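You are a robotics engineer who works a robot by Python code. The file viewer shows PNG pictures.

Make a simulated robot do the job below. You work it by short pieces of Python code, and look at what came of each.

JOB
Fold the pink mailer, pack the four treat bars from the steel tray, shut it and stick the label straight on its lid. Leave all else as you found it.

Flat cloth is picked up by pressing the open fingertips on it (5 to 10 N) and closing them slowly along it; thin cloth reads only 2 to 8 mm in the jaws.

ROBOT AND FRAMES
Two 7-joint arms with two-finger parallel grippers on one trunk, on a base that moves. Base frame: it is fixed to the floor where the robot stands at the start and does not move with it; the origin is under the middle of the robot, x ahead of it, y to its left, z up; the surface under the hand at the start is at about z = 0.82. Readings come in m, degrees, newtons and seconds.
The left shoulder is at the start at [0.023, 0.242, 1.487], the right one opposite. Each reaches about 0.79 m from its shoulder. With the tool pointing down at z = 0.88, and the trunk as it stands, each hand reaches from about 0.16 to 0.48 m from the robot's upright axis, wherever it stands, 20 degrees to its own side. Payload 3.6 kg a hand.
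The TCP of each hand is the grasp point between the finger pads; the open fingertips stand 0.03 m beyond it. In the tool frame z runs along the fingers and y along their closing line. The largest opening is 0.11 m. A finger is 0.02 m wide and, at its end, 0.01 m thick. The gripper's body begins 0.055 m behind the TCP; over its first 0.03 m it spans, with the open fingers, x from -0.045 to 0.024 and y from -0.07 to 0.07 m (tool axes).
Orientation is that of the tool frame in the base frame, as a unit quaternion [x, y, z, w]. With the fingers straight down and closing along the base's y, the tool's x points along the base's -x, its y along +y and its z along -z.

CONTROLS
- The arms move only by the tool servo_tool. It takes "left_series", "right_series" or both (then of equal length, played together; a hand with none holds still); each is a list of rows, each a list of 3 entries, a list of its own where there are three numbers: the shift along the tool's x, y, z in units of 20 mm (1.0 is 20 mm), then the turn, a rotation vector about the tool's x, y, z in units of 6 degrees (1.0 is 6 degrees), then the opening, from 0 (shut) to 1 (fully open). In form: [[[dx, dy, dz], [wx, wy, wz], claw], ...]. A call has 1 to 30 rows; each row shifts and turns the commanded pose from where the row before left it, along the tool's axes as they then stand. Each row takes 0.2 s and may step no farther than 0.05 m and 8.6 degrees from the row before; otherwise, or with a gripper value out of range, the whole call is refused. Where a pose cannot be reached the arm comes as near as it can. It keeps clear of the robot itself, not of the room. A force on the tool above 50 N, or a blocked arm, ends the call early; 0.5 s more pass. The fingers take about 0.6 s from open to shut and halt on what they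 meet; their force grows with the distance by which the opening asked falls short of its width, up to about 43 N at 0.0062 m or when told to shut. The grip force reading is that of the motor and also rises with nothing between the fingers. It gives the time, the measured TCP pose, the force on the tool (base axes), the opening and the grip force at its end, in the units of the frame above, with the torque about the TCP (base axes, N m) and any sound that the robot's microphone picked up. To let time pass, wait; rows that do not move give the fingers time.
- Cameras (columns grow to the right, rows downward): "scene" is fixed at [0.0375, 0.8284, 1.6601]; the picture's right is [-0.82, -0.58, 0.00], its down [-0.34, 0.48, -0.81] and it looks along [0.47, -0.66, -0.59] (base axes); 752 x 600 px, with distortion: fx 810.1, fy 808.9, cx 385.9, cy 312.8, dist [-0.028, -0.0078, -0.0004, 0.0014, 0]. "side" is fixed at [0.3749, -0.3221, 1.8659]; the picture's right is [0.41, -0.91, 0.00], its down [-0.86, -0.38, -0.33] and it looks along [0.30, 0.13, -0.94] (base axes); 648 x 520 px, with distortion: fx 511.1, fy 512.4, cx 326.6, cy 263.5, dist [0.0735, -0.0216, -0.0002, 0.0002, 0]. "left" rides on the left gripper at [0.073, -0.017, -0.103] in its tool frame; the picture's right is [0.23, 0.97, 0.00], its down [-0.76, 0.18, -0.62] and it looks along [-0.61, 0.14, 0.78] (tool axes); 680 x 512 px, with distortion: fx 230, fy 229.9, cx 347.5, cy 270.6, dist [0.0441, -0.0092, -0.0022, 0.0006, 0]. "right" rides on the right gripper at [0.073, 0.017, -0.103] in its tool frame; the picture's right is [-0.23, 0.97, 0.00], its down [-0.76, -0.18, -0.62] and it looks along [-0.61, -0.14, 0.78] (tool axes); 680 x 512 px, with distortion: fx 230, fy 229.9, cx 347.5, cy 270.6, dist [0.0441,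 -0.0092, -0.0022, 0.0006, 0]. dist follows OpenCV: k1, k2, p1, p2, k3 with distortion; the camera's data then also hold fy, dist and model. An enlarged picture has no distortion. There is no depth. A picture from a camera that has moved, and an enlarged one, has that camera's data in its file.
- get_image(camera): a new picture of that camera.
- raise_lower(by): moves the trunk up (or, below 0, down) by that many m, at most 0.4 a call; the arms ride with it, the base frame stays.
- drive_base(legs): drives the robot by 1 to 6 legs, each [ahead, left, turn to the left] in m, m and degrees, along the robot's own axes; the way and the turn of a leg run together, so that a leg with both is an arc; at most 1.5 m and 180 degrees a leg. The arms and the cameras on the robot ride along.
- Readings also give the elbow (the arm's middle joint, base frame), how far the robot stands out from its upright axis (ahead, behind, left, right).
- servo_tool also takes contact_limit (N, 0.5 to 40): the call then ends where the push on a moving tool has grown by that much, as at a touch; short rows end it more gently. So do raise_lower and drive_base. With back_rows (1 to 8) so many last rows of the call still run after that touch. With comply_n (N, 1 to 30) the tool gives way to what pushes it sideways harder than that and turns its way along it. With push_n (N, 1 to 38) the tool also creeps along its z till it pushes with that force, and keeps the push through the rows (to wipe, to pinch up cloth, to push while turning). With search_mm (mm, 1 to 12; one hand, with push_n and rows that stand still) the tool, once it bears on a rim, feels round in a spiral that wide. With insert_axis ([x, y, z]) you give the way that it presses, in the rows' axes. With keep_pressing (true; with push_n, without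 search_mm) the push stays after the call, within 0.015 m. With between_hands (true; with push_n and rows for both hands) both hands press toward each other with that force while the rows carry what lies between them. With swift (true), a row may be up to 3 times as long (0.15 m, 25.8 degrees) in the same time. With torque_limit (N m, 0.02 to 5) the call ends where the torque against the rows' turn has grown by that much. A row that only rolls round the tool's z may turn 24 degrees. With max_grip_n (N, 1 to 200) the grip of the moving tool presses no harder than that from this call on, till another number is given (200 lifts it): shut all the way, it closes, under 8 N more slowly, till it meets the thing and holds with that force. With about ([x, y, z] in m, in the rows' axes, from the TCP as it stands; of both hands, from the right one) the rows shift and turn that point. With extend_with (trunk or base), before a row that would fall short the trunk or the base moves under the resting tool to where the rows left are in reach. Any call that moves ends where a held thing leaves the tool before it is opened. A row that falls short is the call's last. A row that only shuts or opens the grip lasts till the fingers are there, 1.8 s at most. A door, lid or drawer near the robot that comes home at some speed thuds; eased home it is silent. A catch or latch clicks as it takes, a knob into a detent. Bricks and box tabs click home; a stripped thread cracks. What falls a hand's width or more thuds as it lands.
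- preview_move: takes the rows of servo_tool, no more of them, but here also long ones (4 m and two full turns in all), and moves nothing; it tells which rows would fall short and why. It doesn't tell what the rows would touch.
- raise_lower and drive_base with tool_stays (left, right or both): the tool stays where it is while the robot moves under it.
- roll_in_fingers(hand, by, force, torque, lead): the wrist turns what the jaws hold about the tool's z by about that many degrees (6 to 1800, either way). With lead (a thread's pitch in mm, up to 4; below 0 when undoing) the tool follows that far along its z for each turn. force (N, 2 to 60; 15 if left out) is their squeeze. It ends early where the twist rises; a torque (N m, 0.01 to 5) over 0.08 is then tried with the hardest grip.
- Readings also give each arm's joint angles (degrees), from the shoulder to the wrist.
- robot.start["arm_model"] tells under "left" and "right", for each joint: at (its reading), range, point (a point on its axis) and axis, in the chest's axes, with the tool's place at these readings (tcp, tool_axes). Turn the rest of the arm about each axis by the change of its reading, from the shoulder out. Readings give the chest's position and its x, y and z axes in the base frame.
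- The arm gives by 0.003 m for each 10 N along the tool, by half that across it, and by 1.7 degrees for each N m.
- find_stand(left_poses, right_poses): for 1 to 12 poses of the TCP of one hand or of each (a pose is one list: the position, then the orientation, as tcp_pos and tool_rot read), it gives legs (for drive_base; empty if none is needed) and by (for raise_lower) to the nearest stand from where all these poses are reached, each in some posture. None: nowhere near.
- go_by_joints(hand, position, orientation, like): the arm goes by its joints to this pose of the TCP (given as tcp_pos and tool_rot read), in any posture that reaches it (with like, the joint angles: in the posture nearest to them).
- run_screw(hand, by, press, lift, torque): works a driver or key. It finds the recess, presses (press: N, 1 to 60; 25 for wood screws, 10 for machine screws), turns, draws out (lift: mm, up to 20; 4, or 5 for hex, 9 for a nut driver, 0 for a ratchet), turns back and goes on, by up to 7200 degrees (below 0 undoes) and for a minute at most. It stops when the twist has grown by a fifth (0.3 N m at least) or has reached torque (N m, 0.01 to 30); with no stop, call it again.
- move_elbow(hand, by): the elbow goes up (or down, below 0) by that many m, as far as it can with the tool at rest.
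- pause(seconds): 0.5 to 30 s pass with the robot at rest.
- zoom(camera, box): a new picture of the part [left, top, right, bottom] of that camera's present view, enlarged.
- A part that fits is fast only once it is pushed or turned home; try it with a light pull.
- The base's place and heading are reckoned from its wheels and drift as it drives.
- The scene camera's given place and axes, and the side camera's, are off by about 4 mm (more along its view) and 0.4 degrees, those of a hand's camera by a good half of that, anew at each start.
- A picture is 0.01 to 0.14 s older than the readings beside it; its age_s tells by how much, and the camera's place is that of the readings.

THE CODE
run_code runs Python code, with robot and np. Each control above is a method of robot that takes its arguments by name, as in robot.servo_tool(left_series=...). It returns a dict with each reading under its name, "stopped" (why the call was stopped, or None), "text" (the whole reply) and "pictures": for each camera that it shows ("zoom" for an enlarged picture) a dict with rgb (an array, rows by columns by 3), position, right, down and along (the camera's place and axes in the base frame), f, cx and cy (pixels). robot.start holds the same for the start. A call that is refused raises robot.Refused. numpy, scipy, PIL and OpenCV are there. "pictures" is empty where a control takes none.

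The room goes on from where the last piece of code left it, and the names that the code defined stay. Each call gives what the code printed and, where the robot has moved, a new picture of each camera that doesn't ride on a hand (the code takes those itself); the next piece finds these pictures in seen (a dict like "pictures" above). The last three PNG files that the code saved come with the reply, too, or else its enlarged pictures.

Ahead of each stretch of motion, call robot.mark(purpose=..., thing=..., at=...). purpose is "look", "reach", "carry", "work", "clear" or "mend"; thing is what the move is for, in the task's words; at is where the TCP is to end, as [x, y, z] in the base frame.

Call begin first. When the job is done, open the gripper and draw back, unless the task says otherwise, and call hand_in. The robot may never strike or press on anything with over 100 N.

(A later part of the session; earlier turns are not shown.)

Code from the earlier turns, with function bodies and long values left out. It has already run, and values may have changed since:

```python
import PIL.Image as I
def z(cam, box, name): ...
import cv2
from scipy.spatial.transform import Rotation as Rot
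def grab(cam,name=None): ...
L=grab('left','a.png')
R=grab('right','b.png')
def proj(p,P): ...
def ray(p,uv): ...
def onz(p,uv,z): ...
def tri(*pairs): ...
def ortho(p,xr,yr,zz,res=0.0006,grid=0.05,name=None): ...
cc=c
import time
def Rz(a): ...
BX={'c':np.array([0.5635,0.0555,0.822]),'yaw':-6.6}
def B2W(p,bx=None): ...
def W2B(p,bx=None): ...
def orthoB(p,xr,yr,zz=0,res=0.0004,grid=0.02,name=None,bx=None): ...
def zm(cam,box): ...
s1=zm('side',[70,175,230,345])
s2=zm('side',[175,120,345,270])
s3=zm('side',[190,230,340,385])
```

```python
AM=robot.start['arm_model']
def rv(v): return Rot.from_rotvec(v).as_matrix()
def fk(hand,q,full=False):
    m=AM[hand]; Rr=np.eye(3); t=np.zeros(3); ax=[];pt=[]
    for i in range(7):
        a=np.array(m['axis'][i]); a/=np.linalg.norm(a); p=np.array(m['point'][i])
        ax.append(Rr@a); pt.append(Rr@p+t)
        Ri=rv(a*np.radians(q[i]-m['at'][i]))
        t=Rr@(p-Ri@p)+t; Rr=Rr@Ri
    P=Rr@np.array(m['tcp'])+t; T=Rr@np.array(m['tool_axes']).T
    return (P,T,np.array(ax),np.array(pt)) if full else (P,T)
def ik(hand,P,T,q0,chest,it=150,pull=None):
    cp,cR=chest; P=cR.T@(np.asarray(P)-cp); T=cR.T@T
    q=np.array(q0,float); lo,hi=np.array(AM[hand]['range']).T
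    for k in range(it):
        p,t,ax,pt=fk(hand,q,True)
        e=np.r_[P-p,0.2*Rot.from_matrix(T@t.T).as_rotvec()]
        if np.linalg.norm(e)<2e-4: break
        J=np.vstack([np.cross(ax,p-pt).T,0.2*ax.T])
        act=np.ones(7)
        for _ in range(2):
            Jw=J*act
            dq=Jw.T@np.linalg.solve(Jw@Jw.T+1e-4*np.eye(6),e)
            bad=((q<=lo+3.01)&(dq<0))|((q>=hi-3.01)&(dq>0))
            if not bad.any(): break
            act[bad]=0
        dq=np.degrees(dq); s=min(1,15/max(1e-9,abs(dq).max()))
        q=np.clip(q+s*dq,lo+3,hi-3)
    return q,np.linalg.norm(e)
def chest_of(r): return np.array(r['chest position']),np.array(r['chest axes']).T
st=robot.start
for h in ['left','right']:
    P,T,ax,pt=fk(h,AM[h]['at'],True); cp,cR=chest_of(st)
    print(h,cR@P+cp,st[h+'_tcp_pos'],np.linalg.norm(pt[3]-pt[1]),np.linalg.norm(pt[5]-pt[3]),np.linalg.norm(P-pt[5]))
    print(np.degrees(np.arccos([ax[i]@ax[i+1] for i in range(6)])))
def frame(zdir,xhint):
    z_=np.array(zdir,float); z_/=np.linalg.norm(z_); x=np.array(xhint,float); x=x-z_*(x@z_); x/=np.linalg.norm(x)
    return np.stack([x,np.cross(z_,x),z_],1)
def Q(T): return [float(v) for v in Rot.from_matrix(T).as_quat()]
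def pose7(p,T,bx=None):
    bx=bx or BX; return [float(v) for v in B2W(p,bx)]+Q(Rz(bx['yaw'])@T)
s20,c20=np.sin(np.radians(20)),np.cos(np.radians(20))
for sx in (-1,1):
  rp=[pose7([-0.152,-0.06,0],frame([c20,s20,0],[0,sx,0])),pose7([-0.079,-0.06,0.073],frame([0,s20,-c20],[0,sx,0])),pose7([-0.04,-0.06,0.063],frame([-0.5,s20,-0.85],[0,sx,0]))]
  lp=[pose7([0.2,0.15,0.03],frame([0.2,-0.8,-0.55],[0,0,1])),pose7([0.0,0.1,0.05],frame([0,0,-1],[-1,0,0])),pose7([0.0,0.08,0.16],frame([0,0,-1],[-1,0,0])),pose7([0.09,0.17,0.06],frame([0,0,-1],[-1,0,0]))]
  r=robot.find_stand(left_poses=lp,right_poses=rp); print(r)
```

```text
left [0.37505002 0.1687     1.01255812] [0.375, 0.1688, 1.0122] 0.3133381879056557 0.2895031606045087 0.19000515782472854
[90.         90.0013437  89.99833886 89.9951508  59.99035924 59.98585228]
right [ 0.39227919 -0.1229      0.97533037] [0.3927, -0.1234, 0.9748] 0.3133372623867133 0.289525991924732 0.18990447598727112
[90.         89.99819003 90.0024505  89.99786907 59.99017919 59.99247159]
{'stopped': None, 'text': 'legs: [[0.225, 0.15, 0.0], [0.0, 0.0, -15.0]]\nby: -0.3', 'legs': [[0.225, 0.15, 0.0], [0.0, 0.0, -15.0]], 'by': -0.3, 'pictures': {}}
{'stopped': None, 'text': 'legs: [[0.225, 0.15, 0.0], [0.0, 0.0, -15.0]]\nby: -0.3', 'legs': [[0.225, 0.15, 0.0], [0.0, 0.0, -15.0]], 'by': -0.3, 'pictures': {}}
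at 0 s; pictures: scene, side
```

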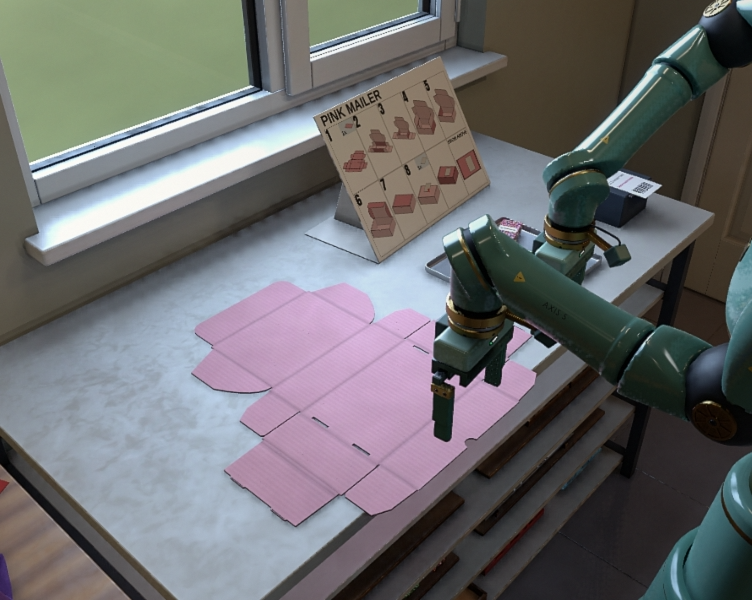

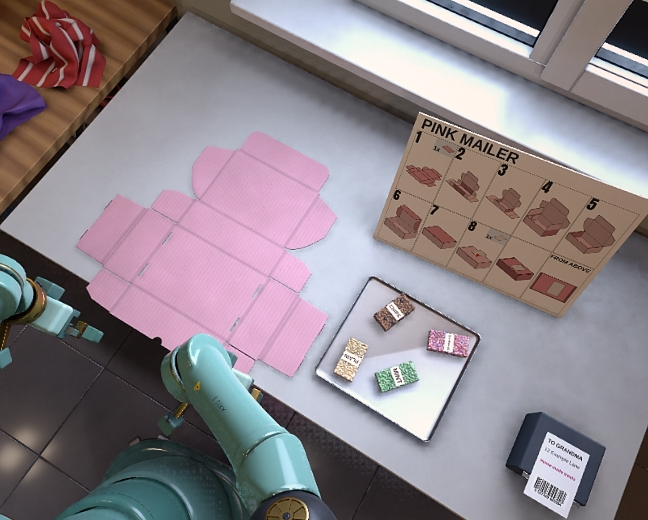

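```python
a=z('side',[20,380,330,520],'a.png')
b=z('scene',[480,330,752,600],'b.png')
c=z('left',[200,0,480,210],'c.png')
for h in (0.0,0.1,0.2,0.3): print(h,onz(L,(330,27),h).round(3),onz(R,(340,22),h).round(3))
print('shelf edges',[ (onz(L,(200,85),h)).round(3) for h in (0.1,0.2,0.3)])
```

```text
(520, 648, 3) {'position': array([ 0.3749, -0.3221,  1.8659]), 'right': array([ 0.4057, -0.914 ,  0.    ]), 'down': array([-0.8631, -0.3831, -0.3291]), 'along': array([ 0.3008,  0.1335, -0.9443]), 'f': 1094.9, 'cx': 640.7, 'cy': -37.9, 'age_s': 0.07}
(599, 752, 3) {'position': array([0.0375, 0.8284, 1.6601]), 'right': array([-0.8176, -0.5759,  0.    ]), 'down': array([-0.3384,  0.4804, -0.8091]), 'along': array([ 0.4659, -0.6615, -0.5877]), 'f': 1776.2, 'cx': -124.6, 'cy': -37.8, 'age_s': 0.112}
(513, 680, 3) {'position': array([0.3029, 0.1511, 1.1151]), 'right': array([-2.269e-01,  9.739e-01, -1.000e-04]), 'down': array([0.7608, 0.1774, 0.6242]), 'along': array([ 0.6079,  0.1416, -0.7813]), 'f': 568.6, 'cx': 358.0, 'cy': 641.6, 'age_s': 0.02}
0.0 [0.186 0.064 0.   ] [ 0.177 -0.098  0.   ]
0.1 [0.196 0.072 0.1  ] [ 0.19  -0.099  0.1  ]
0.2 [0.207 0.08  0.2  ] [ 0.203 -0.099  0.2  ]
0.3 [0.217 0.087 0.3  ] [ 0.217 -0.1    0.3  ]
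shelf edges [array([ 0.429, -0.329,  0.1  ]), array([ 0.417, -0.282,  0.2  ]), array([ 0.404, -0.235,  0.3  ])]
at 0 s; pictures: a.png, b.png, c.png
```

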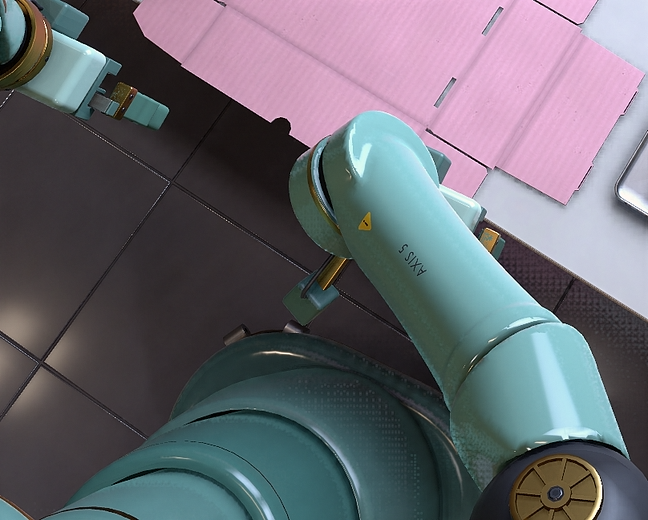

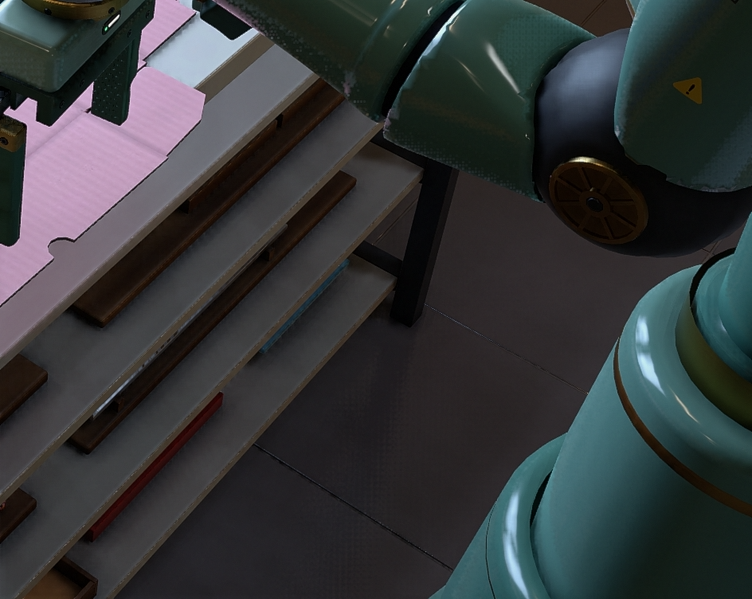

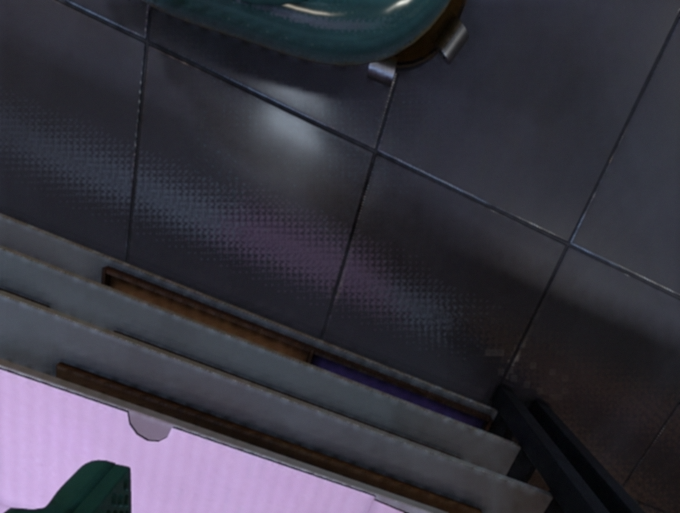

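```python
from scipy.spatial.transform import Slerp
def Rx(a): return rv(np.radians(a)*np.array([1.,0,0]))
def Ry(a): return rv(np.radians(a)*np.array([0,1.,0]))
DOWN=frame([0,0,-1],[-1,0,0])
def segd(a,b,c,d,n=8):
    s=np.linspace(0,1,n)[:,None]; A=a+(b-a)*s; B=c+(d-c)*s
    return np.sqrt(((A[:,None]-B[None])**2).sum(-1)).min()
def quality(hand,q,chest):
    cp,cR=chest; P,T,ax,pt=fk(hand,q,True); lo,hi=np.array(AM[hand]['range']).T
    m=np.minimum(q-lo,hi-q).min()
    el=pt[3]; w=pt[5]
    s=np.linspace(0,1,8)[:,None]
    pts=np.vstack([el+(w-el)*s, w+(P-w)*s[:5]])
    col=np.hypot(pts[:,0],pts[:,1]).min()-0.13-0.05
    return m,col,(cR@el+cp)
rng=np.random.default_rng(0)
def sols(hand,P,T,chest,n=40):
    lo,hi=np.array(AM[hand]['range']).T; out=[]
    for i in range(n):
        q,e=ik(hand,P,T,lo+(hi-lo)*rng.random(7),chest,it=60)
        if e<1e-3: out.append((q,)+quality(hand,q,chest))
    return out
def best(hand,p,T,stand,n=25):
    chest=(np.array([stand[0],stand[1],stand[2]-0.822]),np.eye(3))
    o=[s for s in sols(hand,np.array(p),T,chest,n) if s[2]>0 and s[3][2]>0.08]
    if not o: return None
    s=max(o,key=lambda s:min(s[1],25)+100*min(s[2],0.05))
    return s[0].round().astype(int).tolist(),round(s[1]),round(s[2],3),s[3].round(2).tolist()
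def Rpin(phi,psi=30,sx=-1,y=-0.045):
    T=Ry(phi)@frame([np.cos(np.radians(psi)),np.sin(np.radians(psi)),0],[0,sx,0])
    return np.array([-0.079,y,0])+Ry(phi)@np.array([-0.075,0,0]),T
def side_T(gam,yaw=0,s=1):  # s=+1: from the left
    return Rz(s*yaw)@Rx(-s*(90-gam))@DOWN
print(side_T(40,30).round(2))
t0=time.time()
for stand in [(-0.44,0.0,1.22),(-0.46,0.0,1.22)]:
    print(stand)
    for sx in (-1,1):
        for phi in (0,45,90,125): print(' R',sx,phi,best('right',*Rpin(phi,30,sx),stand))
    for nm,p,T in [('lid',[0.16,0.15,0.03],side_T(38,25)),('lid90',[0.05,0.13,0.15],side_T(38,10)),('bear',[0.05,0.19,0.06],side_T(45,0)),('fear',[-0.13,0.19,0.06],side_T(45,0)),('side0',[-0.04,0.28,0.03],side_T(45,0)),('side1',[-0.04,0.1,0.16],side_T(70,0)),('side2',[-0.04,0.12,0.04],DOWN)]:
        print(' L',nm,best('left',p,T,stand))
print(time.time()-t0)
```

```text
[[-0.87 -0.32  0.38]
 [-0.5   0.56 -0.66]
 [ 0.   -0.77 -0.64]]
(-0.44, 0.0, 1.22)
 R -1 0 ([22, 34, -99, 102, -64, -75, 48], 42, np.float64(0.005), [-0.32, -0.39, 0.14])
 R -1 45 ([51, 40, -106, 131, 9, -72, 33], 13, np.float64(0.057), [-0.23, -0.42, 0.23])
 R -1 90 ([16, 3, -22, 111, 90, -136, 0], 26, np.float64(0.101), [-0.31, -0.25, 0.1])
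 R -1 125 ([55, 19, -67, 68, -113, 107, 107], 42, np.float64(0.24), [-0.17, -0.32, 0.23])
 R 1 0 ([32, 32, -113, 102, 76, 86, 3], 34, np.float64(0.005), [-0.28, -0.38, 0.15])
 R 1 45 ([-1, 30, -49, 131, 19, -67, 157], 13, np.float64(0.057), [-0.41, -0.38, 0.12])
 R 1 90 ([69, 37, -94, 111, -119, 60, -34], 33, np.float64(0.191), [-0.17, -0.41, 0.3])
 R 1 125 ([49, 16, -56, 68, -127, 116, -77], 37, np.float64(0.223), [-0.18, -0.31, 0.21])
 L lid ([52, 23, -56, 45, 120, -59, 32], 43, np.float64(0.25), [-0.18, 0.34, 0.23])
 L lid90 ([65, 47, -77, 90, 129, -55, 48], 35, np.float64(0.32), [-0.21, 0.45, 0.3])
 L bear ([55, 42, -69, 72, 132, -73, 32], 32, np.float64(0.308), [-0.21, 0.43, 0.26])
 L fear ([15, 60, -41, 117, 110, -66, 48], 27, np.float64(0.217), [-0.35, 0.5, 0.24])
 L side0 ([29, 56, -45, 86, 129, -79, 28], 35, np.float64(0.325), [-0.31, 0.49, 0.24])
 L side1 ([96, 39, -109, 110, -101, 65, -131], 34, np.float64(0.24), [-0.16, 0.42, 0.42])
 L side2 ([52, 29, -71, 99, 95, -115, 102], 45, np.float64(0.225), [-0.19, 0.37, 0.23])
(-0.46, 0.0, 1.22)
 R -1 0 ([27, 33, -103, 100, -60, -76, 50], 44, np.float64(0.019), [-0.32, -0.39, 0.15])
 R -1 45 ([12, 35, -59, 128, 19, -66, -11], 16, np.float64(0.074), [-0.37, -0.4, 0.14])
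 R -1 90 ([45, 32, -63, 106, -137, 86, 126], 27, np.float64(0.21), [-0.23, -0.38, 0.21])
 R -1 125 ([53, 14, -59, 61, 133, -115, -4], 31, np.float64(0.224), [-0.18, -0.29, 0.23])
 R 1 0 ([23, 34, -98, 101, 76, 73, 8], 43, np.float64(0.019), [-0.34, -0.39, 0.14])
 R 1 45 ([1, 28, -47, 128, 23, -66, 154], 16, np.float64(0.074), [-0.41, -0.37, 0.11])
 R 1 90 ([73, 36, -98, 106, -113, 57, -36], 38, np.float64(0.211), [-0.18, -0.4, 0.31])
 R 1 125 ([69, 18, -92, 61, -86, 93, -76], 41, np.float64(0.255), [-0.16, -0.31, 0.29])
 L lid ([52, -3, 31, 30, 53, -87, 24], 20, np.float64(0.19), [-0.18, 0.24, 0.23])
 L lid90 ([34, 8, -3, 84, 102, -122, 71], 31, np.float64(0.175), [-0.24, 0.28, 0.16])
 L bear ([87, 34, -129, 65, -28, 55, 150], 18, np.float64(0.313), [-0.17, 0.4, 0.36])
 L fear ([85, 62, -125, 113, 135, -30, 19], 22, np.float64(0.232), [-0.27, 0.51, 0.37])
 L side0 ([33, 53, -47, 81, 130, -81, 28], 34, np.float64(0.32), [-0.31, 0.48, 0.24])
 L side1 ([56, 33, -56, 105, 111, -111, 98], 39, np.float64(0.257), [-0.2, 0.39, 0.26])
 L side2 ([77, 28, -104, 94, 101, -85, 94], 43, np.float64(0.25), [-0.16, 0.36, 0.33])
24.501556158065796
at 0 s; pictures: none, as the robot has not moved
```

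```python
lz=zm('left',[60,110,300,290]); rz=zm('right',[340,110,660,350])
def model_lines():
    o=[]
    def poly(pts,closed=True):
        pts=np.array(pts,float)/1000
        o.append(np.c_[pts,np.zeros(len(pts))] if not closed else np.c_[np.vstack([pts,pts[:1]]),np.zeros(len(pts)+1)])
    poly([(-79,-123),(79.5,-123),(79.5,123),(-79,123)])
    poly([(-79,-120.5),(-151.5,-120.5),(-151.5,120.5),(-79,120.5)])
    for s in (1,-1):
        poly([(-82,s*120.5),(-82,s*191.5),(-86,s*195.5),(-133,s*195.5),(-146,s*171),(-149,s*120.5)])
        for t in (1,-1): poly([(t*25,s*114.5),(t*58,s*114.5),(t*58,s*119.5),(t*25,s*119.5)])
    return o
def overlay(p,lines,name=None,bx=None,col=(0,255,0),img=None):
    im=np.ascontiguousarray(p['rgb'].copy()) if img is None else img
    for l in lines:
        l=np.asarray(l); pts=np.vstack([np.linspace(l[i],l[i+1],8) for i in range(len(l)-1)])
        W=B2W(pts,bx)
        if ((W-p['position'])@p['along']).min()<0.01: continue
        uv=proj(p,W)
        if np.abs(uv).max()>5000: continue
        cv2.polylines(im,[(uv*16).astype(np.int32)],False,col,1,cv2.LINE_AA,4)
    if name: I.fromarray(im).save(name)
    return im
overlay(lz,model_lines(),'a.png'); overlay(rz,model_lines(),'b.png'); overlay(cc,model_lines(),'c.png');
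```

```text
at 0 s; pictures: a.png, b.png, c.png
```

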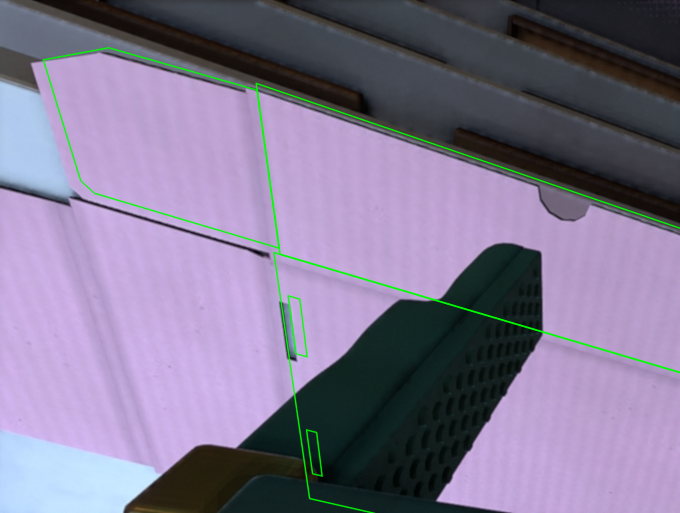

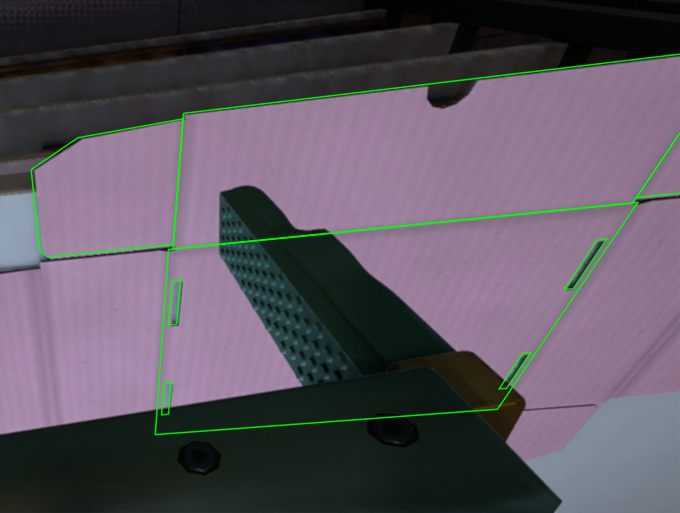

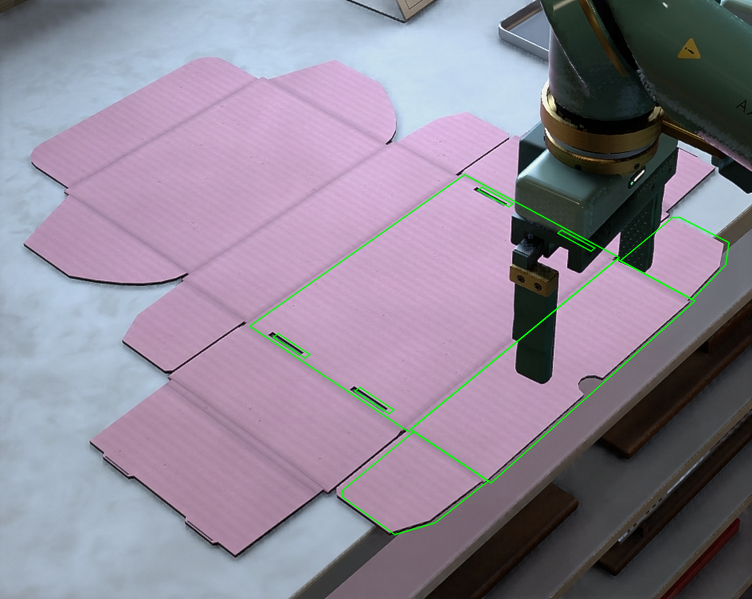

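```python
def show(r,hands=('left','right')):
    print('t',r['t'],'stopped:',r['stopped'])
    for h in hands:
        print(' ',h,'B',(W2B(r[h+'_tcp_pos'])*1000).round(1),'F',(np.array(r[h+'_force'])@Rz(BX['yaw'])).round(2),'M',(np.array(r[h+'_ft_torque'])@Rz(BX['yaw'])).round(3),'w',r[h+'_gripper_width'],'ff',r[h+'_finger_force'],'q',r[h+'_joint angles'])
robot.mark(purpose='reach',thing='pink mailer',at=[float(v) for v in B2W([-0.154,-0.045,0])])
r=robot.drive_base(legs=[[0.112,0.113,-6.5]]); print(r['text'])
r=robot.raise_lower(by=-0.25,tool_stays='both'); print(r['text']); last=r
```

```text
t: 2.9
left_tcp_pos: [0.5093, 0.2294, 1.0113]
left_tool_rot: [0.058, 0.998, 0.0, 0.0]
left_force: [0.2, -0.4, -0.2]
left_ft_torque: [-0.02, -0.01, 0.03]
left_gripper_width: 0.11
left_finger_force: 0.0
left_joint angles: [8.2, -1.0, -12.3, 92.0, 44.1, -124.1, 55.8]
left_elbow: [0.2361, 0.3283, 1.1817]
right_tcp_pos: [0.4927, -0.062, 0.9749]
right_tool_rot: [0.058, 0.998, 0.0, 0.0]
right_force: [-0.4, 0.4, 0.3]
right_ft_torque: [0.02, 0.01, 0.01]
right_gripper_width: 0.1101
right_finger_force: 0.1
right_joint angles: [62.5, 21.1, -111.5, 77.5, -130.7, 65.3, -129.0]
right_elbow: [0.3618, -0.2546, 1.3362]
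trunk travel left (down, up): [-0.6, 0.163]
robot x, y, heading: [0.1179, 0.1059, -6.9]
stands out: [0.451, 0.321, 0.302, 0.406]
chest position: [0.1203, 0.1064, 1.4858]
chest axes: [[0.9932, -0.1166, -0.0066], [0.1166, 0.9932, 0.0007], [0.0065, -0.0015, 1.0]]
t: 4.1
left_tcp_pos: [0.5104, 0.23, 1.0117]
left_tool_rot: [0.058, 0.998, 0.0, 0.0]
left_force: [-1.1, 1.3, -0.1]
left_ft_torque: [-0.01, 0.02, -0.02]
left_gripper_width: 0.11
left_finger_force: 0.1
left_joint angles: [8.2, -3.9, -9.5, 97.2, 46.6, -133.4, 58.5]
left_elbow: [0.2358, 0.3108, 1.1543]
left hand out of reach, approached as far as the arm can: row 1
right_tcp_pos: [0.4931, -0.0625, 0.9758]
right_tool_rot: [0.058, 0.998, 0.0, -0.001]
right_force: [-0.1, -0.1, 0.2]
right_ft_torque: [0.03, -0.01, 0.01]
right_gripper_width: 0.1101
right_finger_force: 0.0
right_joint angles: [66.2, 23.5, -111.5, 83.8, -131.2, 68.5, -127.6]
right_elbow: [0.3658, -0.2659, 1.3272]
trunk travel left (down, up): [-0.571, 0.192]
robot x, y, heading: [0.1177, 0.1058, -6.9]
stands out: [0.452, 0.321, 0.302, 0.416]
chest position: [0.1224, 0.1064, 1.4577]
chest axes: [[0.9931, -0.1164, -0.0112], [0.1164, 0.9932, 0.0], [0.0111, -0.0013, 0.9999]]
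at 4 s; pictures: scene, side
```

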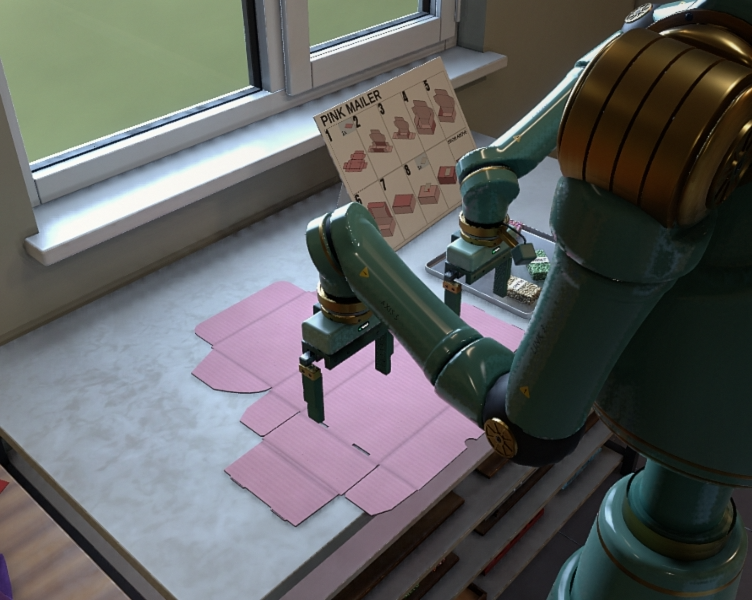

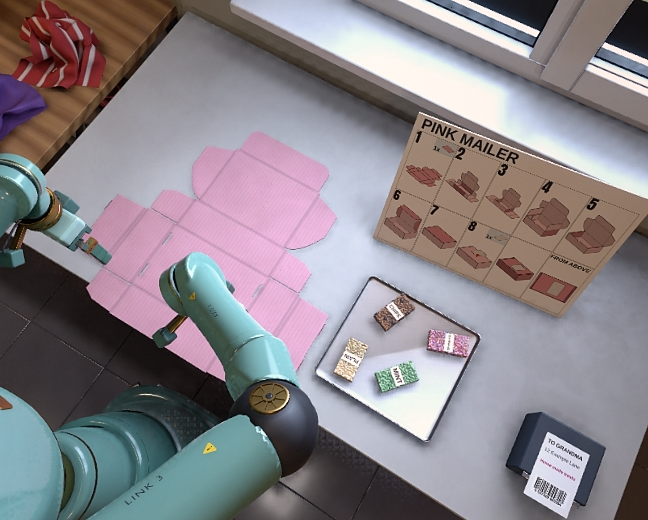

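```python
CMD={}
def meas(r,h): return np.array(r[h+'_tcp_pos']),Rot.from_quat(r[h+'_tool_rot']).as_matrix()
def sync(r,hands=('left','right')):
    for h in hands:
        P,T=meas(r,h); CMD[h]=[P,T,CMD[h][2] if h in CMD else 1.0]
sync(last)
def Wp(p,T,bx=None):
    bx=bx or BX; return B2W(p,bx),Rz(bx['yaw'])@T
def curB(h,bx=None):
    bx=bx or BX; return W2B(CMD[h][0],bx),Rz(bx['yaw']).T@CMD[h][1],CMD[h][2]
def ang(A,B): return np.degrees(np.linalg.norm(Rot.from_matrix(A.T@B).as_rotvec()))
def path(h,wps,v=0.03,w=7.5,n=None,smooth=0.0,ease=True,start=None):
    """wps: (p,T,claw) in box frame -> evenly paced samples, corners rounded by 'smooth' (in rows)"""
    W=[start or curB(h)]+[(np.array(a,float),b,c) for a,b,c in wps]
    s=[0]
    for a,b in zip(W[:-1],W[1:]): s.append(s[-1]+max(np.linalg.norm(b[0]-a[0])/v,ang(a[1],b[1])/w,abs(b[2]-a[2])/0.3,1e-4))
    s=np.array(s); tot=s[-1]
    if n is None: n=max(1,int(np.ceil(tot+(1 if ease and tot>2 else 0))))
    u=np.arange(1,n+1)/n
    if ease and n>=4:
        wts=np.ones(n); wts[0]=wts[-1]=0.5; u=np.cumsum(wts)/wts.sum()
    sl=Slerp(s,Rot.from_matrix([x[1] for x in W])); Ps=np.array([x[0] for x in W]); cl=[x[2] for x in W]
    out=[]
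    for t in np.clip(u*tot,0,tot):
        d=min(smooth,t,tot-t); ts=np.clip(t+d*np.linspace(-1,1,9),0,tot)
        p=np.array([np.interp(ts,s,Ps[:,k]).mean() for k in range(3)])
        out.append((p,sl(ts).mean().as_matrix(),float(np.interp(t,s,cl))))
    return out
def rows(h,pts):
    P,T,_=CMD[h]; o=[]
    for p,t,c in pts:
        P2,T2=Wp(p,t)
        o.append([[float(x) for x in T.T@(P2-P)/0.02],[float(x) for x in np.degrees(Rot.from_matrix(T.T@T2).as_rotvec())/6],float(np.clip(c,0,1))])
        P,T=P2,T2
    return o
def pad(a,n): return a+[a[-1]]*(n-len(a))
def args(left,right):
    n=max(len(left or []),len(right or [])); kw={}
    if left: kw['left_series']=rows('left',pad(left,n))
    if right: kw['right_series']=rows('right',pad(right,n))
    return kw
def preview(left=None,right=None):
    r=robot.preview_move(**args(left,right)); print(r['text']); return r
def go(left=None,right=None,verbose=True,**kw):
    global last
    r=robot.servo_tool(**args(left,right),**kw); last=r
    odd=r['stopped'] or 'out of reach' in r['text'] or 'short' in r['text']
    for h,pts in (('left',left),('right',right)):
        if not pts: continue
        if odd or 'push_n' in kw or 'comply_n' in kw:
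            P,T=meas(r,h); CMD[h]=[P,T,pts[-1][2]]
        else: CMD[h]=[*Wp(*pts[-1][:2]),pts[-1][2]]
    if verbose:
        show(r)
        for l in r['text'].split('\n'):
            if not l.startswith(('t:','left_','right_','trunk','robot x','stands','chest')): print('  >>',l)
    return r
def mark(purpose,thing,p): robot.mark(purpose=purpose,thing=thing,at=[float(v) for v in B2W(p)])
dz=0.218
lp=path('left',[([-0.13,0.27,0.08+dz],side_T(45),0.0)],v=0.04)
print(len(lp)); preview(left=lp)
Tr=Rpin(35)[1]; pr=np.array([-0.19,-0.10,0.07+dz])
rp=path('right',[(pr,Tr,0.55)],v=0.04); print(len(rp)); preview(right=rp)
ch=chest_of(last)
for s in sorted(sols('right',*Wp(pr,Tr),ch,40),key=lambda s:-s[1])[:14]: print(s[0].round(),round(s[1]),round(s[2],3),W2B(s[3]).round(2))
```

```text
8
every row is in reach
17
right hand would fall short: row 7, 8, 9, 10, 11, 12, 13, 14, 15, 16 (row 7: joint 3, 5 at its end (1 is at the shoulder); short by 0.011 m and 7.0 degrees; another posture of the arm reaches the last pose; with extend_with the robot looks for a place from which the rows are in reach)
[-14.  45. -50. 137. -11. -47. -14.] 7 0.05 [-0.46 -0.45  0.4 ]
[-35.  21. -23. 137.  20. -42. -67.] 7 0.05 [-0.57 -0.34  0.38]
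[-37.  14. -19. 137.  28. -44. -79.] 7 0.047 [-0.59 -0.31  0.38]
[-34.  23. -24. 137.  17. -42. -63.] 7 0.05 [-0.57 -0.35  0.38]
[ 29.  54. -98. 137. -19. -66.  27.] 7 0.05 [-0.33 -0.48  0.45]
[-13.  45. -50. 137. -11. -48. -13.] 7 0.05 [-0.46 -0.45  0.4 ]
[ -8.  48. -57. 137. -13. -50.  -6.] 7 0.05 [-0.44 -0.46  0.41]
[ -43.  -15.   -3.  137.   52.  -62. -114.] 7 -0.002 [-0.61 -0.16  0.4 ]
[  5.  52. -71. 137. 133.  56. 158.] 7 0.05 [-0.4  -0.47  0.42]
[  67.   39. -140.  137.  -12.  -91.   63.] 7 0.05 [-0.2  -0.42  0.51]
[ -43.  -18.   -2.  137.   54.  -64. -116.] 5 -0.008 [-0.61 -0.15  0.4 ]
[165. 136. 131. 137. -10. -47. -16.] 5 0.05 [-0.47 -0.44  0.4 ]
[ -43.  -20.   -1.  137.   55.  -65. -118.] 3 -0.014 [-0.61 -0.14  0.4 ]
[  69.   36. -144.  137.  114.   94. -169.] 3 0.05 [-0.19 -0.41  0.52]
at 4 s; pictures: scene, side
```

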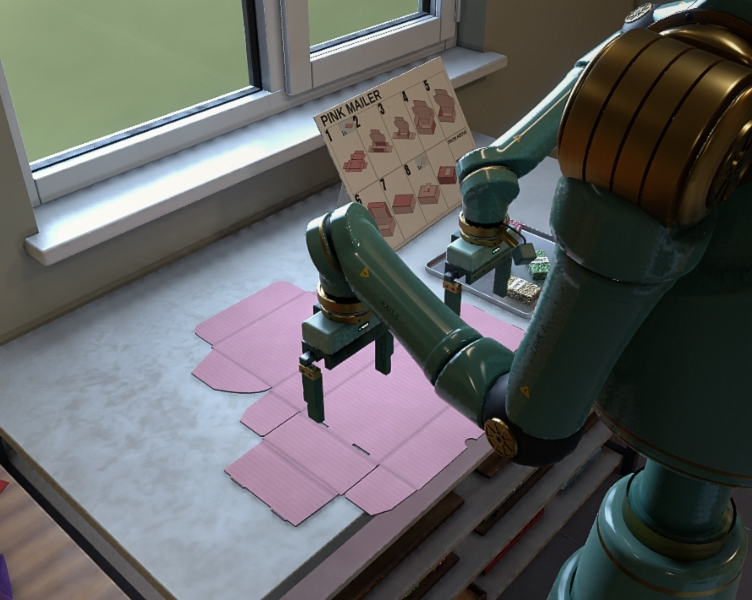

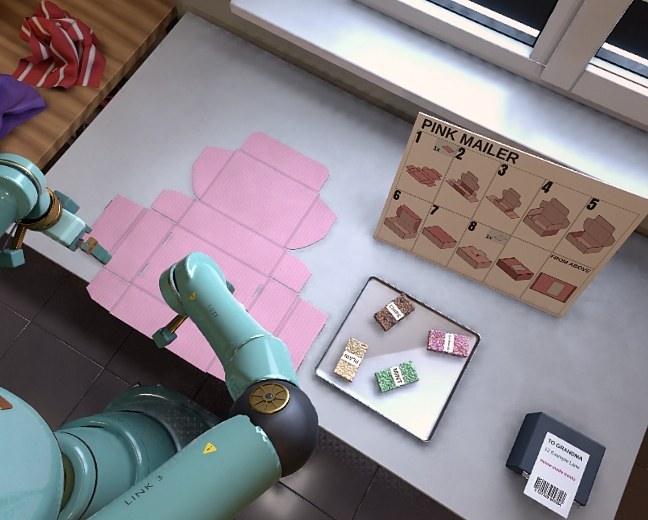

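```python
dz=0.188
mark('reach','pink mailer',[-0.13,0.27,0.08])
lp=path('left',[([-0.13,0.27,0.08+dz],side_T(45),0.0)],v=0.04)
r=go(left=lp)
Tr=Rpin(30)[1]; pr=np.array([-0.185,-0.08,0.07+dz])
q,e=ik('right',*Wp(pr,Tr),[10,42,-70,128,-10,-60,10],chest_of(last)); print(q.round(),e)
mark('reach','front wall of the pink mailer',[-0.154,-0.045,0])
P_,T_=Wp(pr,Tr)
r=robot.go_by_joints(hand='right',position=[float(v) for v in P_],orientation=Q(T_),like=[float(v) for v in q]); print(r['text']); last=r
```

```text
t 6.1 stopped: None
  left B [-130.6  269.8  268. ] F [0.03 0.61 0.  ] M [ 0.049  0.016 -0.02 ] w 0.0001 ff 33.5 q [-2.0, 19.6, 14.9, 106.0, 120.8, -138.5, 59.7]
  right B [ -56.4 -125.2  153.3] F [ 0.07 -0.6  -0.2 ] M [ 0.053 -0.024  0.02 ] w 0.1101 ff 0.1 q [66.3, 23.5, -111.5, 84.0, -131.2, 68.7, -127.6]
  >> left joints allow a turn about the tool's z of: [240.0, -140.0]
[  4.  46. -73. 128. -31. -53.  12.] 6.287501132338201e-06
t: 8.8
left_tcp_pos: [0.465, 0.3387, 1.0897]
left_tool_rot: [0.052, 0.922, -0.382, -0.023]
left_force: [-0.6, 0.1, -0.1]
left_ft_torque: [-0.02, 0.0, 0.01]
left_gripper_width: 0.0001
left_finger_force: 32.9
left_joint angles: [-1.9, 19.4, 15.0, 105.7, 120.5, -138.5, 59.5]
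left_elbow: [0.1995, 0.4515, 1.169]
right_tcp_pos: [0.3709, -0.0036, 1.08]
right_tool_rot: [0.653, -0.538, 0.211, -0.49]
right_force: [-0.9, -0.1, 0.9]
right_ft_torque: [0.0, 0.0, -0.03]
right_gripper_width: 0.1101
right_finger_force: 0.0
right_joint angles: [1.8, 45.7, -70.6, 127.4, -30.4, -50.6, 9.9]
right_elbow: [0.104, -0.3373, 1.22]
trunk travel left (down, up): [-0.571, 0.192]
robot x, y, heading: [0.1177, 0.1058, -6.9]
stands out: [0.376, 0.321, 0.461, 0.516]
chest position: [0.1218, 0.1059, 1.4583]
chest axes: [[0.9931, -0.1164, -0.0111], [0.1164, 0.9932, 0.0001], [0.011, -0.0014, 0.9999]]
at 9 s; pictures: scene, side
```

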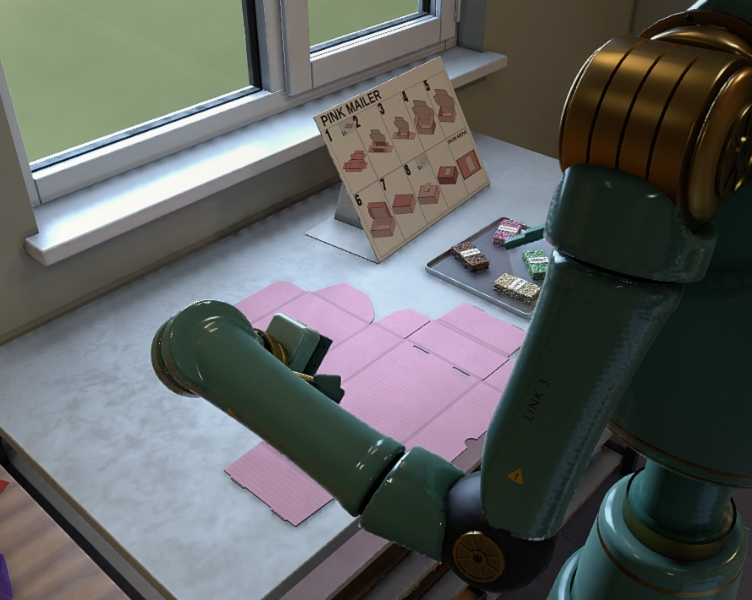

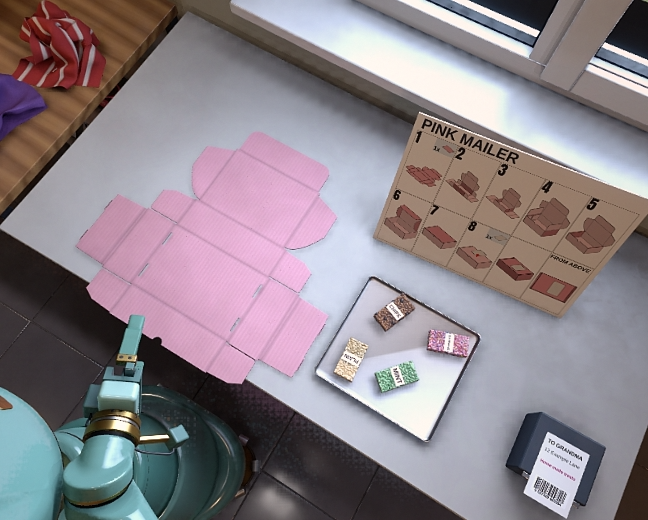

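```python
r=robot.raise_lower(by=-0.188); print(r['text']); last=r; sync(r); show(r)
L=grab('left'); R=grab('right')
def full(p):
    return p
overlay(L,model_lines(),'a.png'); overlay(R,model_lines(),'b.png');
```

```text
t: 11.7
left_tcp_pos: [0.4649, 0.3387, 0.903]
left_tool_rot: [0.052, 0.922, -0.382, -0.023]
left_force: [-0.3, 0.0, -0.3]
left_ft_torque: [0.05, 0.0, -0.02]
left_gripper_width: 0.0001
left_finger_force: 32.7
left_joint angles: [-2.5, 61.5, -17.5, 111.0, 119.4, -74.5, 32.9]
left_elbow: [0.2354, 0.6068, 1.1079]
right_tcp_pos: [0.3703, -0.0027, 0.8914]
right_tool_rot: [0.653, -0.537, 0.212, -0.489]
right_force: [-0.2, 0.2, 0.5]
right_ft_torque: [0.0, 0.03, 0.02]
right_gripper_width: 0.1101
right_finger_force: 0.0
right_joint angles: [-16.6, 38.6, -50.0, 129.5, -30.4, -38.3, -11.9]
right_elbow: [0.0413, -0.3065, 1.0203]
trunk travel left (down, up): [-0.383, 0.38]
robot x, y, heading: [0.1177, 0.1058, -6.9]
stands out: [0.374, 0.321, 0.588, 0.494]
chest position: [0.1492, 0.1031, 1.2694]
chest axes: [[0.9897, -0.1159, -0.0836], [0.1163, 0.9932, -0.0001], [0.0831, -0.0097, 0.9965]]
t 11.7 stopped: None
  left B [-130.5  270.    81. ] F [-0.3  -0.03 -0.3 ] M [ 0.05   0.006 -0.02 ] w 0.0001 ff 32.7 q [-2.5, 61.5, -17.5, 111.0, 119.4, -74.5, 32.9]
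  right B [-185.2  -80.    69.4] F [-0.22  0.18  0.5 ] M [-0.003  0.03   0.02 ] w 0.1101 ff 0.0 q [-16.6, 38.6, -50.0, 129.5, -30.4, -38.3, -11.9]
at 12 s; pictures: scene, side, a.png, b.png
```

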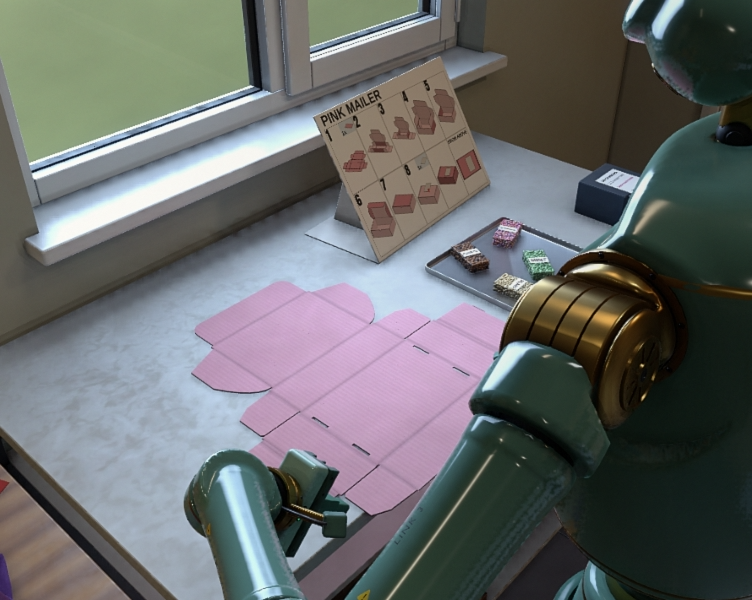

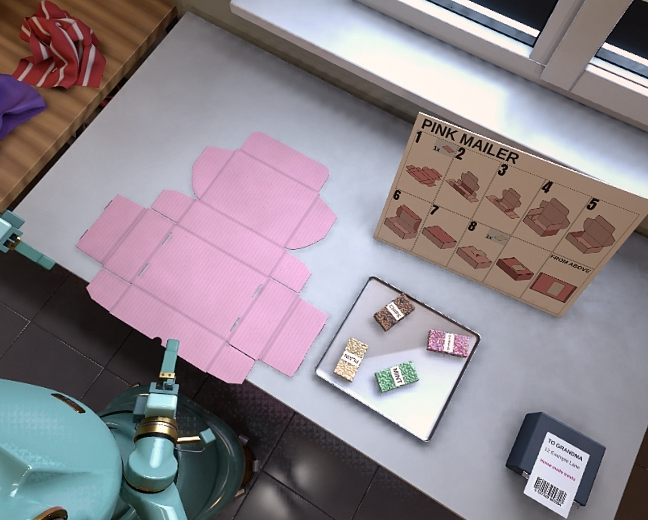

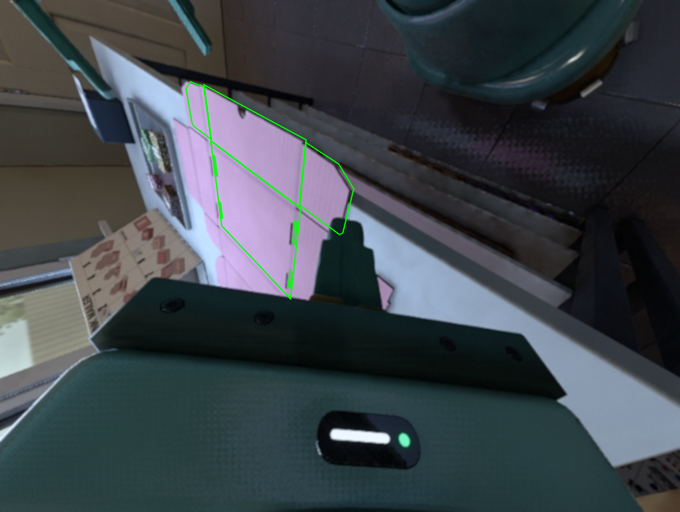

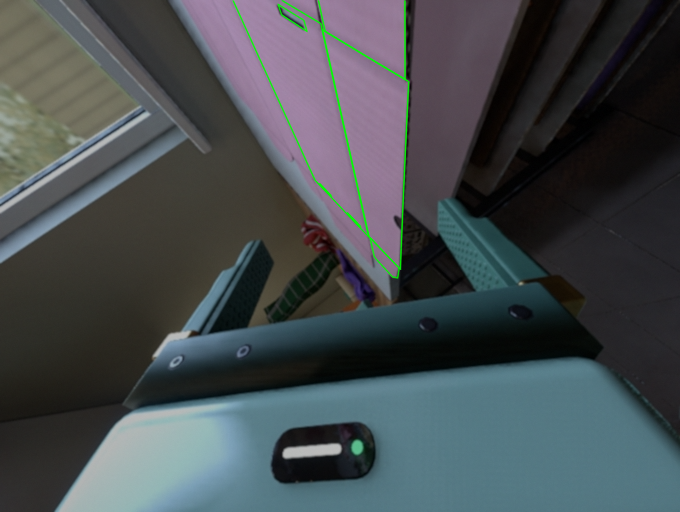

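```python
def Rgrip(phi,psi=30,y=-0.045,hx=-0.079,hz=-0.001,r_=0.075):
    T=Ry(phi)@frame([np.cos(np.radians(psi)),np.sin(np.radians(psi)),0],[0,-1,0])
    return np.array([hx,y,hz])+Ry(phi)@np.array([-r_,0,0]),T
g0=Rgrip(0)
app=path('right',[([-0.178,-0.062,0.006],Rgrip(12)[1],0.6),(g0[0],g0[1],0.3)],v=0.025,smooth=0.6)
fold=[(*Rgrip(a),0.0) for a in np.arange(8,128,8)]
print(len(app),len(fold))
preview(right=app+fold)
r=robot.preview_move(**args(None,app)); print(r)
```

```text
6 15
every row is in reach
{'stopped': None, 'text': 'every row is in reach', 'every row is in reach': '', 'pictures': {}}
at 12 s; pictures: scene, side
```

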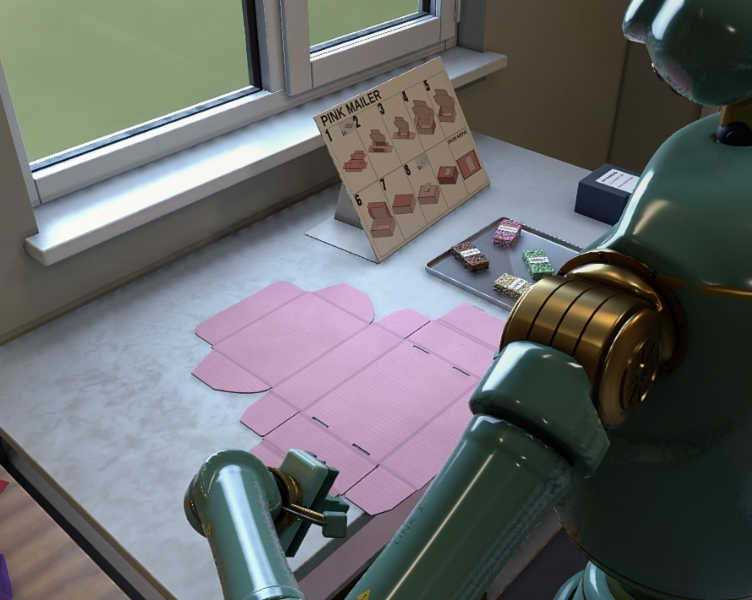

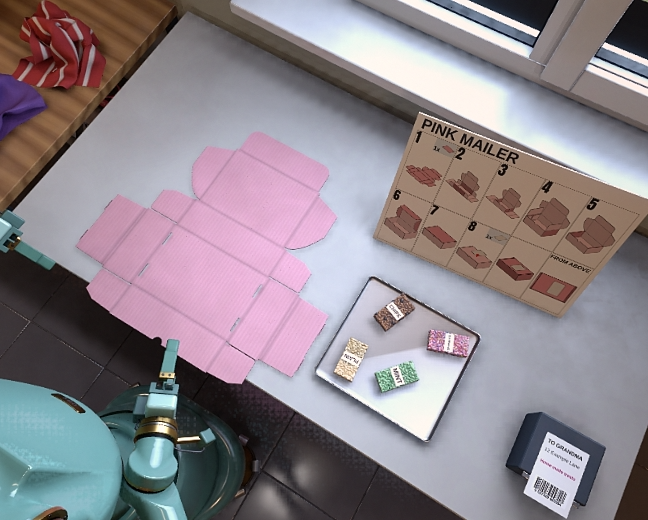

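```python
g0=Rgrip(0,r_=0.081)
app=path('right',[([-0.178,-0.062,0.006],Rgrip(12)[1],0.6),(g0[0],g0[1],0.3)],v=0.022,smooth=0.6)
r=go(right=app)
R=grab('right'); 
def tool_lines(h,r=None,w=None):
    r=r or last; P,T=meas(r,h); w=r[h+'_gripper_width'] if w is None else w; o=[]
    for s in (1,-1):
        y0,y1=s*w/2,s*(w/2+0.01)
        o.append([(-.01,y0,.03),(.01,y0,.03),(.01,y1,.03),(-.01,y1,.03),(-.01,y0,.03)])
        o.append([(.01,y0,.03),(.01,y0,-.04)]); o.append([(-.01,y0,.03),(-.01,y0,-.04)])
    return [W2B(np.array(l)@T.T+P) for l in o]
edge=[np.array([[-0.121,y,-0.0025] for y in (-0.1,0.3)])]
rz=zm('right',[270,130,450,280]); overlay(rz,model_lines()+tool_lines('right')+edge,'a.png')
sz=zm('side',[130,300,250,400]); overlay(sz,model_lines()+tool_lines('right')+tool_lines('left'),'b.png')
lz=zm('left',[170,60,390,250]); overlay(lz,model_lines()+tool_lines('right')+tool_lines('left'),'c.png');
```

```text
t 13.3 stopped: None
  left B [-129.6  270.3   80.3] F [-0.6   0.84 -0.2 ] M [0.019 0.012 0.03 ] w 0.0001 ff 33.2 q [-2.4, 61.3, -17.6, 110.7, 119.3, -74.7, 32.8]
  right B [-159.5  -43.9   -0.3] F [-0.86  0.5  -0.5 ] M [-0.012  0.019  0.   ] w 0.0326 ff 0.1 q [-8.8, 24.1, -56.1, 90.4, -116.4, -44.8, 58.4]
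  >> right joints allow a turn about the tool's z of: [110.0, -250.0]
at 13 s; pictures: scene, side, a.png, b.png, c.png
```

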